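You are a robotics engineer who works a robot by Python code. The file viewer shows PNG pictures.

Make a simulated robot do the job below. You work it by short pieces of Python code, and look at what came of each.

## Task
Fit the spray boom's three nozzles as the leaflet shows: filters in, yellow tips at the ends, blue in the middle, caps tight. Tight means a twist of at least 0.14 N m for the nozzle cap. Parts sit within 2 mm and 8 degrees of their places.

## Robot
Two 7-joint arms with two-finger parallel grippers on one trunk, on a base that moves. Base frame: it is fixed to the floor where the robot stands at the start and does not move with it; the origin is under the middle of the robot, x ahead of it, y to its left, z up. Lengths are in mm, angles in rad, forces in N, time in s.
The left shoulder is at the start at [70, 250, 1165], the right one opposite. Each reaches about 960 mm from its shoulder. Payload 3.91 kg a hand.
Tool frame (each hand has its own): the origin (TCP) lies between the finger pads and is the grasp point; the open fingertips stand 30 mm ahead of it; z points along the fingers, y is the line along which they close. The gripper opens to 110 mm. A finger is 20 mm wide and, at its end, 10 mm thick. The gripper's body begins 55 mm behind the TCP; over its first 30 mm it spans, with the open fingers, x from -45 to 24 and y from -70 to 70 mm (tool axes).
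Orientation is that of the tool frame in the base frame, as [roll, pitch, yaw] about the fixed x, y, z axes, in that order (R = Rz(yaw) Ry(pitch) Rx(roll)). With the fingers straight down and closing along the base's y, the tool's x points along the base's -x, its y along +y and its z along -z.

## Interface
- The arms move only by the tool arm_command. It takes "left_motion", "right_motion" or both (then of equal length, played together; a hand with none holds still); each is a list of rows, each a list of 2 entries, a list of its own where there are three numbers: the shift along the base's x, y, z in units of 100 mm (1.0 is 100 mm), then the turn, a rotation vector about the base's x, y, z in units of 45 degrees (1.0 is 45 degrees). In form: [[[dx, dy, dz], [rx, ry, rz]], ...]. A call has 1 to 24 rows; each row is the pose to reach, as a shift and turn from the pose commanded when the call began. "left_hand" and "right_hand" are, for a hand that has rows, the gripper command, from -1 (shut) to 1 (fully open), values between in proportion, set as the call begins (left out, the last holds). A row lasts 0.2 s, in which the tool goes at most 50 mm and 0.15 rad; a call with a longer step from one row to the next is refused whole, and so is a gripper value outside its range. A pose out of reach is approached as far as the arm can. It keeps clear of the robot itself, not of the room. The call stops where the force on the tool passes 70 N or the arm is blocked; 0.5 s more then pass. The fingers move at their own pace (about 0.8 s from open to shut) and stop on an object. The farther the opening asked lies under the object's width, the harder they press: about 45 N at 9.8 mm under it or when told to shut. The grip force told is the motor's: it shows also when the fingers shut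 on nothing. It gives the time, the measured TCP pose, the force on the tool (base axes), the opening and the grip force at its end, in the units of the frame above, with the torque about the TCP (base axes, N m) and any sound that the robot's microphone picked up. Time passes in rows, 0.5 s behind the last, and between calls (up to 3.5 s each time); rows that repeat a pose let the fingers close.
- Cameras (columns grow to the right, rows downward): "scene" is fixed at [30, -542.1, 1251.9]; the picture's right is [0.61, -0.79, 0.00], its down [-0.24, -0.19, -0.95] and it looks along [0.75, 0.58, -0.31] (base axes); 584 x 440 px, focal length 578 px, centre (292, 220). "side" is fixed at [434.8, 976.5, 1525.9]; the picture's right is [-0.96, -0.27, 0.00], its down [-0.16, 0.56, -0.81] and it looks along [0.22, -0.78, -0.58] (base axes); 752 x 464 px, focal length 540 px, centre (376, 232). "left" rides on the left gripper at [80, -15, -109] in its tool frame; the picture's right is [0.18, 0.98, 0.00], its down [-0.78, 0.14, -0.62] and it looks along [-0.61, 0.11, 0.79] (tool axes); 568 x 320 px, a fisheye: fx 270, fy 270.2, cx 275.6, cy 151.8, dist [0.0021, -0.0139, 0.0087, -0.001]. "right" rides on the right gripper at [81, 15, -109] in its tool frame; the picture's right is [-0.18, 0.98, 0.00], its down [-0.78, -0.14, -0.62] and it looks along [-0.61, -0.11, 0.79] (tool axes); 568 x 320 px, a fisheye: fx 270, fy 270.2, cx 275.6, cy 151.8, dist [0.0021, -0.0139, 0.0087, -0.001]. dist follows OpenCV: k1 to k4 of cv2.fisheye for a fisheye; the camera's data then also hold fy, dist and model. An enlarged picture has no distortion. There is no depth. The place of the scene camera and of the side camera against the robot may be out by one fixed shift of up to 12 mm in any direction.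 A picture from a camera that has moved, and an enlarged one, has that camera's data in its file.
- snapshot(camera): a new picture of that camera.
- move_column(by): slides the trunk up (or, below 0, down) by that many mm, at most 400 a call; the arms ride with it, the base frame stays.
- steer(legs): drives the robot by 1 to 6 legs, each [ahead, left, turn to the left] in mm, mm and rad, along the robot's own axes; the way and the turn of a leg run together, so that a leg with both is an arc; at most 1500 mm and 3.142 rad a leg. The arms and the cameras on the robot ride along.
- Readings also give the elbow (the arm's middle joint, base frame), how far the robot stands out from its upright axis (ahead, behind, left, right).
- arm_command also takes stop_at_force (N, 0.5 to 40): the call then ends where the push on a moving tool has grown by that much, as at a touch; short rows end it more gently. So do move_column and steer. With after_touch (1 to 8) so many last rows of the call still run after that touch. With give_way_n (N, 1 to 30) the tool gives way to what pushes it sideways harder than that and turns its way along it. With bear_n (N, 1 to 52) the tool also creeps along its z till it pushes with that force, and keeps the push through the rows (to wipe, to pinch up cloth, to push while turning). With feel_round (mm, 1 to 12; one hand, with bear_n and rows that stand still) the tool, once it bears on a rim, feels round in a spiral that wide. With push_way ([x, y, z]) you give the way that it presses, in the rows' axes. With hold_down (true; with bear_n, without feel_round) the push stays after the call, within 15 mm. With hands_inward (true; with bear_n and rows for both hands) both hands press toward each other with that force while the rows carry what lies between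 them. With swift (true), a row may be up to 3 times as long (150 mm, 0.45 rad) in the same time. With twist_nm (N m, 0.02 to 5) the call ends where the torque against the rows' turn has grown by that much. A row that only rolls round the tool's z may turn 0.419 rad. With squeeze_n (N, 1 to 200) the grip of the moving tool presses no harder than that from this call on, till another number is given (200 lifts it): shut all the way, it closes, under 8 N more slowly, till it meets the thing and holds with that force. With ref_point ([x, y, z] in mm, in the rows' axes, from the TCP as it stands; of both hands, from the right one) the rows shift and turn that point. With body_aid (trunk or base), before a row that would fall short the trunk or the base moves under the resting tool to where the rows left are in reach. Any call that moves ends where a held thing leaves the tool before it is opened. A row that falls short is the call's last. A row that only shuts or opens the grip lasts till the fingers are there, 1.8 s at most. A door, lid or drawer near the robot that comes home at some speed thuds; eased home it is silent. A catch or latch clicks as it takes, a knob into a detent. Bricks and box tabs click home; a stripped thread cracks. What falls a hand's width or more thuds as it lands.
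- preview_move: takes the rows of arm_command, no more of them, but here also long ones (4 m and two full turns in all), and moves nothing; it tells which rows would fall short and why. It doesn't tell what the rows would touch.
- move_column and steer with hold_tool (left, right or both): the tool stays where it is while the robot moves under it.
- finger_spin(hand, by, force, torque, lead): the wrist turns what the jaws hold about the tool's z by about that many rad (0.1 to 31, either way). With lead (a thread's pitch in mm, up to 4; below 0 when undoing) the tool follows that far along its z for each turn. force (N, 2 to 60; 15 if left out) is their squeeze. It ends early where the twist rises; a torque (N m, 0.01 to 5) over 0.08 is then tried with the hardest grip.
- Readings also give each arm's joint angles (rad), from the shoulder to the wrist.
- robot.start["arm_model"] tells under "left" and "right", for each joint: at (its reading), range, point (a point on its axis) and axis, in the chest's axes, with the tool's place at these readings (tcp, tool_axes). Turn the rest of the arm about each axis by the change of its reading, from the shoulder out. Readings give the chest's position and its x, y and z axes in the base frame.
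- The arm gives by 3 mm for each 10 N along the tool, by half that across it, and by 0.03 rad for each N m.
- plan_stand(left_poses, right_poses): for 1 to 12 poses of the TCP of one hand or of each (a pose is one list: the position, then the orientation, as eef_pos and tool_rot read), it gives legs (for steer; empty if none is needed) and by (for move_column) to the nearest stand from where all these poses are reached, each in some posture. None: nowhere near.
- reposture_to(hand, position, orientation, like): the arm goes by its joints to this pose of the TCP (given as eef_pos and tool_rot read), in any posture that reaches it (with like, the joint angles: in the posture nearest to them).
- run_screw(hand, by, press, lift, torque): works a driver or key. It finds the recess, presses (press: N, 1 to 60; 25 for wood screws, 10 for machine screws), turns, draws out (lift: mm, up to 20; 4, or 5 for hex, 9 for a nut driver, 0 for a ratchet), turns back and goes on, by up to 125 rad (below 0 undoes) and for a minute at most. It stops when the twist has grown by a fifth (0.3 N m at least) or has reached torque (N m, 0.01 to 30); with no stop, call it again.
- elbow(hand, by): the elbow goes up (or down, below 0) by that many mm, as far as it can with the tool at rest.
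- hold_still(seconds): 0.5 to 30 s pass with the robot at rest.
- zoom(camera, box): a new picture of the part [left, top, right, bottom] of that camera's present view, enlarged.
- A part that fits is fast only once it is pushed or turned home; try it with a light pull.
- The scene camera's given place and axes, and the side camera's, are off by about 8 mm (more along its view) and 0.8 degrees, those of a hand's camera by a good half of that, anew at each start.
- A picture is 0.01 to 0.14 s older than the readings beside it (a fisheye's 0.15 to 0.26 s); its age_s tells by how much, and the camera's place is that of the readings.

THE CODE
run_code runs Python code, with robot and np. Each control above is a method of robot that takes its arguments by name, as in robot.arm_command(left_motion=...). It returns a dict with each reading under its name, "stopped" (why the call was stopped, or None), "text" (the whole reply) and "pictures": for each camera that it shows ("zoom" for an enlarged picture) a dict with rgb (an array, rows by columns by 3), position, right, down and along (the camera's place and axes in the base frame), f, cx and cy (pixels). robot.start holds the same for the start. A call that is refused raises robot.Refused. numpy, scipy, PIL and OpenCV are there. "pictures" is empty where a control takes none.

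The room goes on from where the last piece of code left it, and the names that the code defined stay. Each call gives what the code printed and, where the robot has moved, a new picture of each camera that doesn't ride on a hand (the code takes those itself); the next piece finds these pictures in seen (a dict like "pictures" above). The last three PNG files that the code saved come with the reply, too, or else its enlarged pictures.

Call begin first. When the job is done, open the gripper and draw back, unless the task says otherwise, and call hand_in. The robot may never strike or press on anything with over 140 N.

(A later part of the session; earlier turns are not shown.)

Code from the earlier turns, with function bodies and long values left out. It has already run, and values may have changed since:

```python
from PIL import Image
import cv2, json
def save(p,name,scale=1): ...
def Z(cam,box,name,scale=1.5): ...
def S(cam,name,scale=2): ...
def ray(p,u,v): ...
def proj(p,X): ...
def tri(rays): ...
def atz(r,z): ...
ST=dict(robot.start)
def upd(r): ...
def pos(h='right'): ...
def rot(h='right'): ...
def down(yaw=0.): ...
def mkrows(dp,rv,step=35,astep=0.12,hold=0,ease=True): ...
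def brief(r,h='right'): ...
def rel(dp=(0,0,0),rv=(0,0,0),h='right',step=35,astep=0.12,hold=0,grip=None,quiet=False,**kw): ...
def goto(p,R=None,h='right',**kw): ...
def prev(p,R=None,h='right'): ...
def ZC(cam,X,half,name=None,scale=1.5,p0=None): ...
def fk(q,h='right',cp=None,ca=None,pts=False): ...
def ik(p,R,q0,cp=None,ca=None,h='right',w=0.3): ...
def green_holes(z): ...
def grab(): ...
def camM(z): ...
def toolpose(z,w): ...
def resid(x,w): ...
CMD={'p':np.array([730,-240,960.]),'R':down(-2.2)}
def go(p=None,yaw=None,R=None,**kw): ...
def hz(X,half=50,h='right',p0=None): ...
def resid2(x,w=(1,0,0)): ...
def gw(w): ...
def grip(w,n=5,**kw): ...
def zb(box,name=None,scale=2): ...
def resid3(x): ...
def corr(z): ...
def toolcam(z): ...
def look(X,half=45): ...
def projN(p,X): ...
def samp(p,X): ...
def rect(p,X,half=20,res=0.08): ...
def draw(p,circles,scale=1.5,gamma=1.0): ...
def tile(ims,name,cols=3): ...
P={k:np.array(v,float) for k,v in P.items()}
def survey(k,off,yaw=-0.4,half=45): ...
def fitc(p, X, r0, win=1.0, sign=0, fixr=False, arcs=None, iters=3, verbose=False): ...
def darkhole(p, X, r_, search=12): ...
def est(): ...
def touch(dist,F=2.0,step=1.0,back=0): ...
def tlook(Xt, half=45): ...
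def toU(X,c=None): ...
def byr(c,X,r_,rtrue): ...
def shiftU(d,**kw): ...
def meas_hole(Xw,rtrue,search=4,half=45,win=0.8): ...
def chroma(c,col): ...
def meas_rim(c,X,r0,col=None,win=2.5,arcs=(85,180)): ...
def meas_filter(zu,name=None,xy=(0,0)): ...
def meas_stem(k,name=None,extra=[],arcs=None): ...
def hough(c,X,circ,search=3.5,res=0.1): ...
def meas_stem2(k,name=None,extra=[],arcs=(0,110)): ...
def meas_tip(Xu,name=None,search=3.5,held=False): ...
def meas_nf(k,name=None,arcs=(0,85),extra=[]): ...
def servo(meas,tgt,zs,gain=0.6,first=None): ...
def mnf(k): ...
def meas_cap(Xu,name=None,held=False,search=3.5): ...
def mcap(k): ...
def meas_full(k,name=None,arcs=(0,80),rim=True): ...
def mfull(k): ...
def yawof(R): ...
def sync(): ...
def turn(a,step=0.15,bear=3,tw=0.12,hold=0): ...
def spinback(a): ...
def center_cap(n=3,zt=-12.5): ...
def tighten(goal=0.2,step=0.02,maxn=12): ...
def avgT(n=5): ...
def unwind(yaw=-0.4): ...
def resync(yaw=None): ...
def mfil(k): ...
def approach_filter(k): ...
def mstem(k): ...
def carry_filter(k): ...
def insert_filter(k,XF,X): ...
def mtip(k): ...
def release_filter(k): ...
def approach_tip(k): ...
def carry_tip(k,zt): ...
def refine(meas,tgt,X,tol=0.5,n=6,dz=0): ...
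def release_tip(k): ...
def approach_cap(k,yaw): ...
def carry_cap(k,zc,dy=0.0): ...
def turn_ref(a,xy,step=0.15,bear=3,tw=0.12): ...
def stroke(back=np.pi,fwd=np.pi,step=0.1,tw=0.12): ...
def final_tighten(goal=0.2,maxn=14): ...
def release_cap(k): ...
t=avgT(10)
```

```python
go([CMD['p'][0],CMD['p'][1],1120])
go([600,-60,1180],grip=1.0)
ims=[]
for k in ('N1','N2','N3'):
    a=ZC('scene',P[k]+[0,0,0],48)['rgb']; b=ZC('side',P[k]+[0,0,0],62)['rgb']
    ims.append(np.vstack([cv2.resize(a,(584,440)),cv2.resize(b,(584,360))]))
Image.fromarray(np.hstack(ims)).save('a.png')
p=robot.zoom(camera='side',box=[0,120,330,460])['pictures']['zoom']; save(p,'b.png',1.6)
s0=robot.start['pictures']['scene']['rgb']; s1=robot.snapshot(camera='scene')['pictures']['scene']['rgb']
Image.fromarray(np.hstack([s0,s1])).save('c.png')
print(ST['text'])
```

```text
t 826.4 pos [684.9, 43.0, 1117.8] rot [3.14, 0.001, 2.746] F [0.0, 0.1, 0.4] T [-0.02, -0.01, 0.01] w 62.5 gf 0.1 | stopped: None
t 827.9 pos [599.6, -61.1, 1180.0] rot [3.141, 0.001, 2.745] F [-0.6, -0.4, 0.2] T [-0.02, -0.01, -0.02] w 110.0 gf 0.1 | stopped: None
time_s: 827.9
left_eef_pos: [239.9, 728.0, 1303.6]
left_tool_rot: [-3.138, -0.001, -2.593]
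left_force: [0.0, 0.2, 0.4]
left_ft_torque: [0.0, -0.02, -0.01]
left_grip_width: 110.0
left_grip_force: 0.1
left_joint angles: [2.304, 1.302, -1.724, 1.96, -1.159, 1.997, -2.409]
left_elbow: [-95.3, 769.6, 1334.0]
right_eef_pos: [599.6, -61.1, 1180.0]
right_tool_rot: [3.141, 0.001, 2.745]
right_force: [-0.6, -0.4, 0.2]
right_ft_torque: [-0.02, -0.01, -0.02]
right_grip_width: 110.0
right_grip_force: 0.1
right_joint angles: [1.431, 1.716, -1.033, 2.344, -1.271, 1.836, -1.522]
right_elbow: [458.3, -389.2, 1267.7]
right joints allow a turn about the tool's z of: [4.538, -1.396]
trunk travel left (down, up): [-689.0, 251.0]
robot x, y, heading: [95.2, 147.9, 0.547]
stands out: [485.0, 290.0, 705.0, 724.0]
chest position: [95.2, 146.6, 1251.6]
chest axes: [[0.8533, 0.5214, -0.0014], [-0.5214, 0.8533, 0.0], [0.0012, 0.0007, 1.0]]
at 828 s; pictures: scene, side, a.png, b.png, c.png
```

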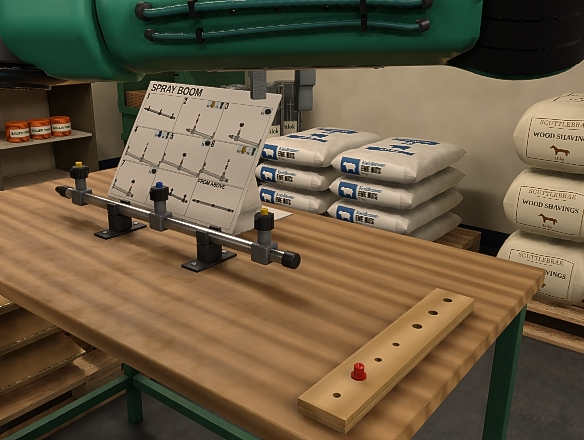

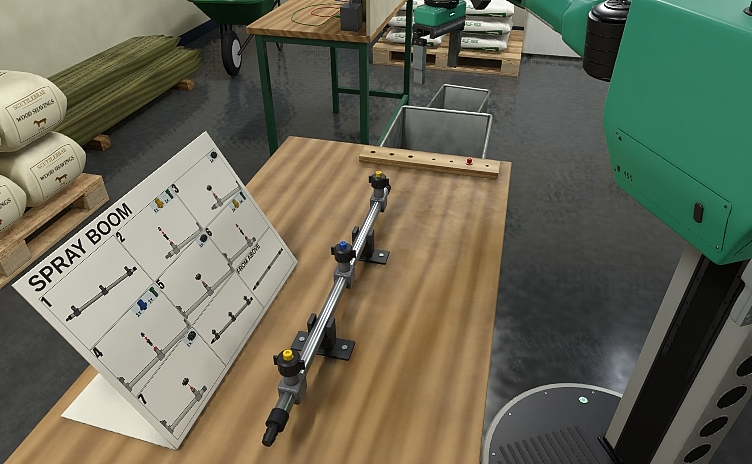

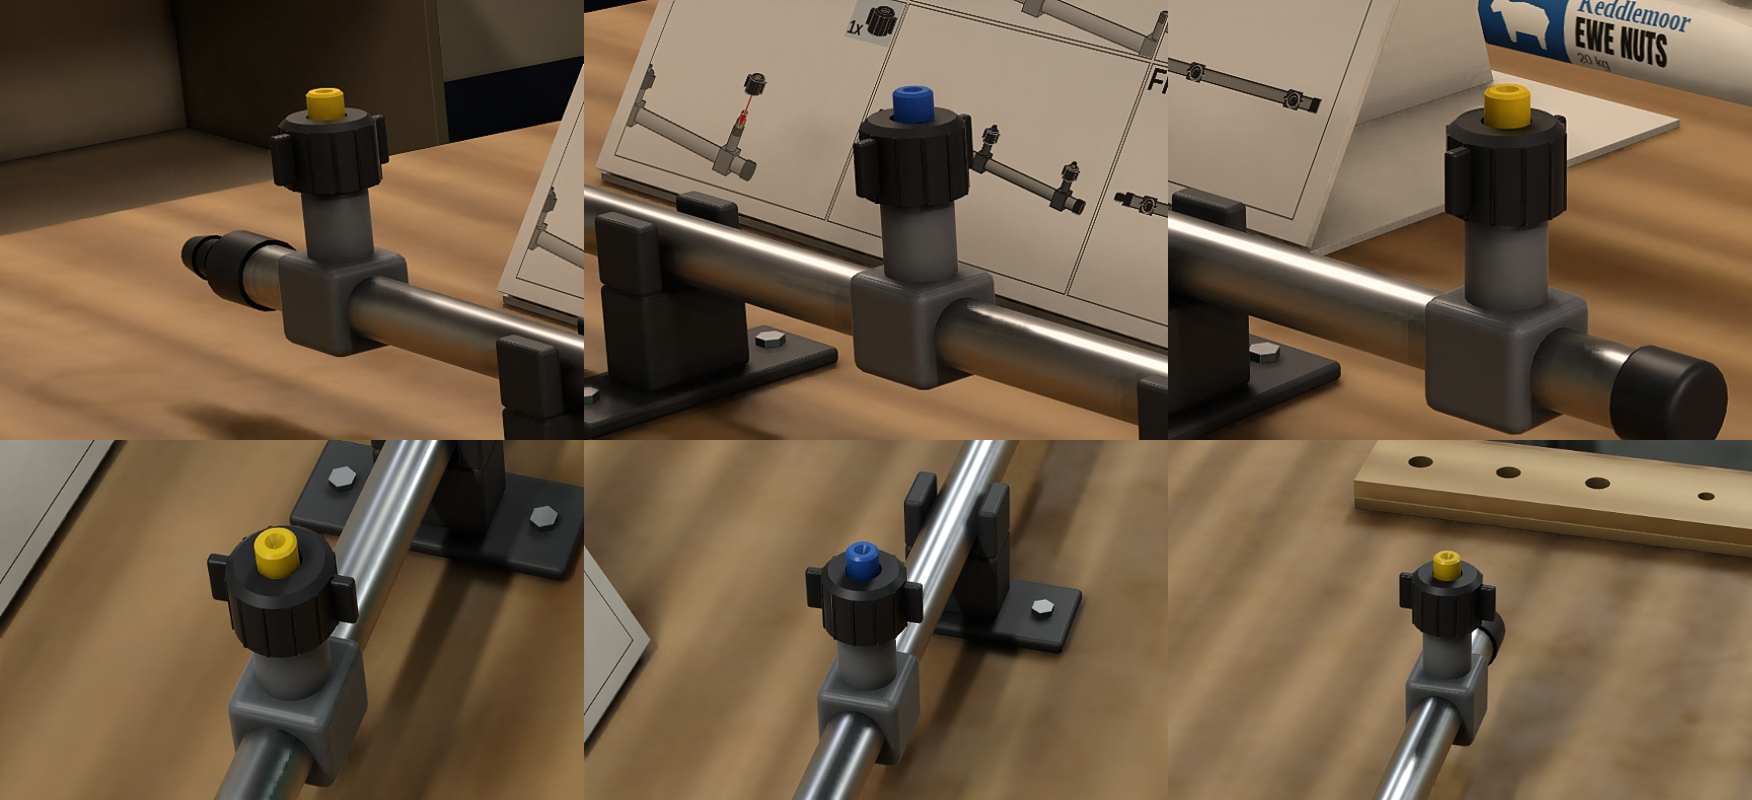

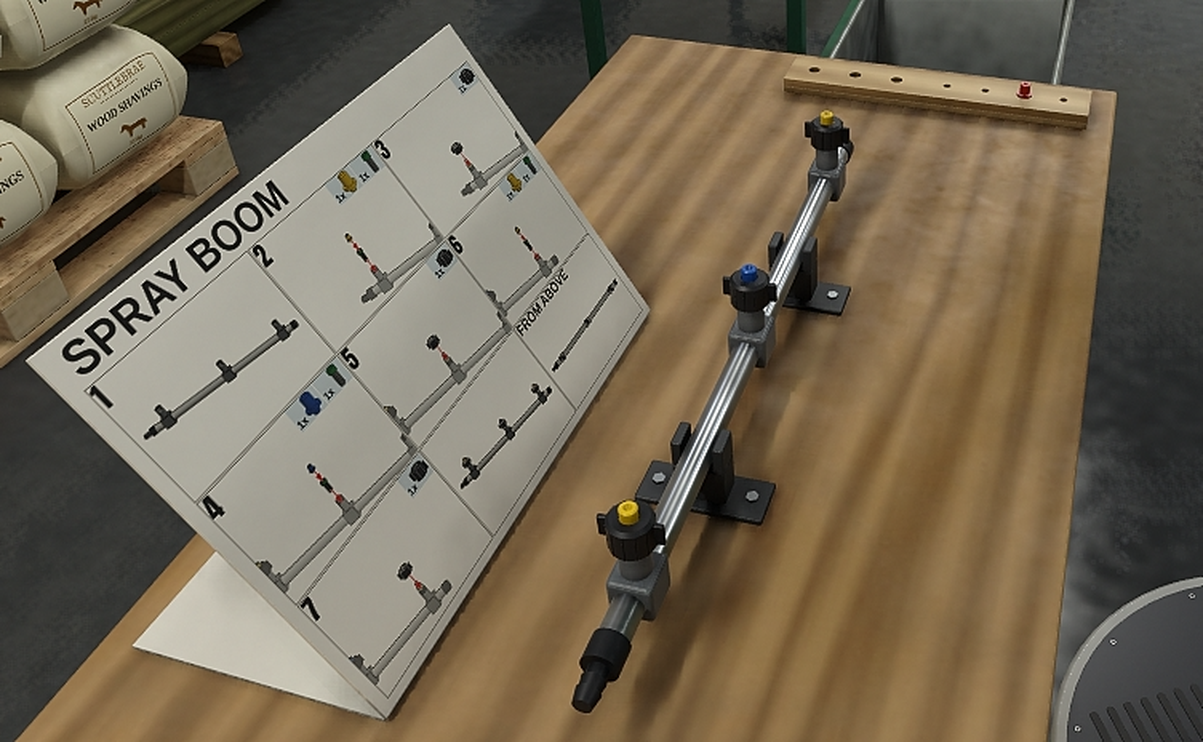

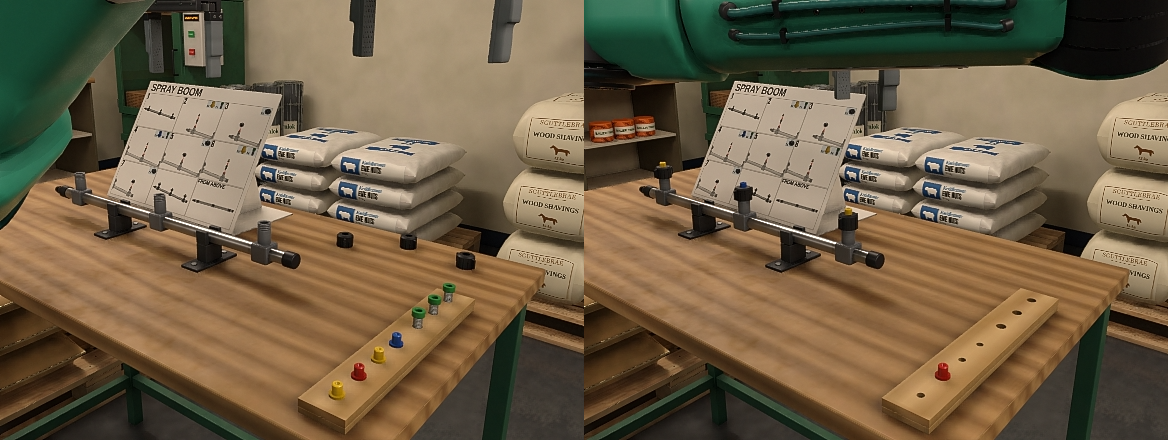

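Request:
hand_in()

```text
Handed in.
```

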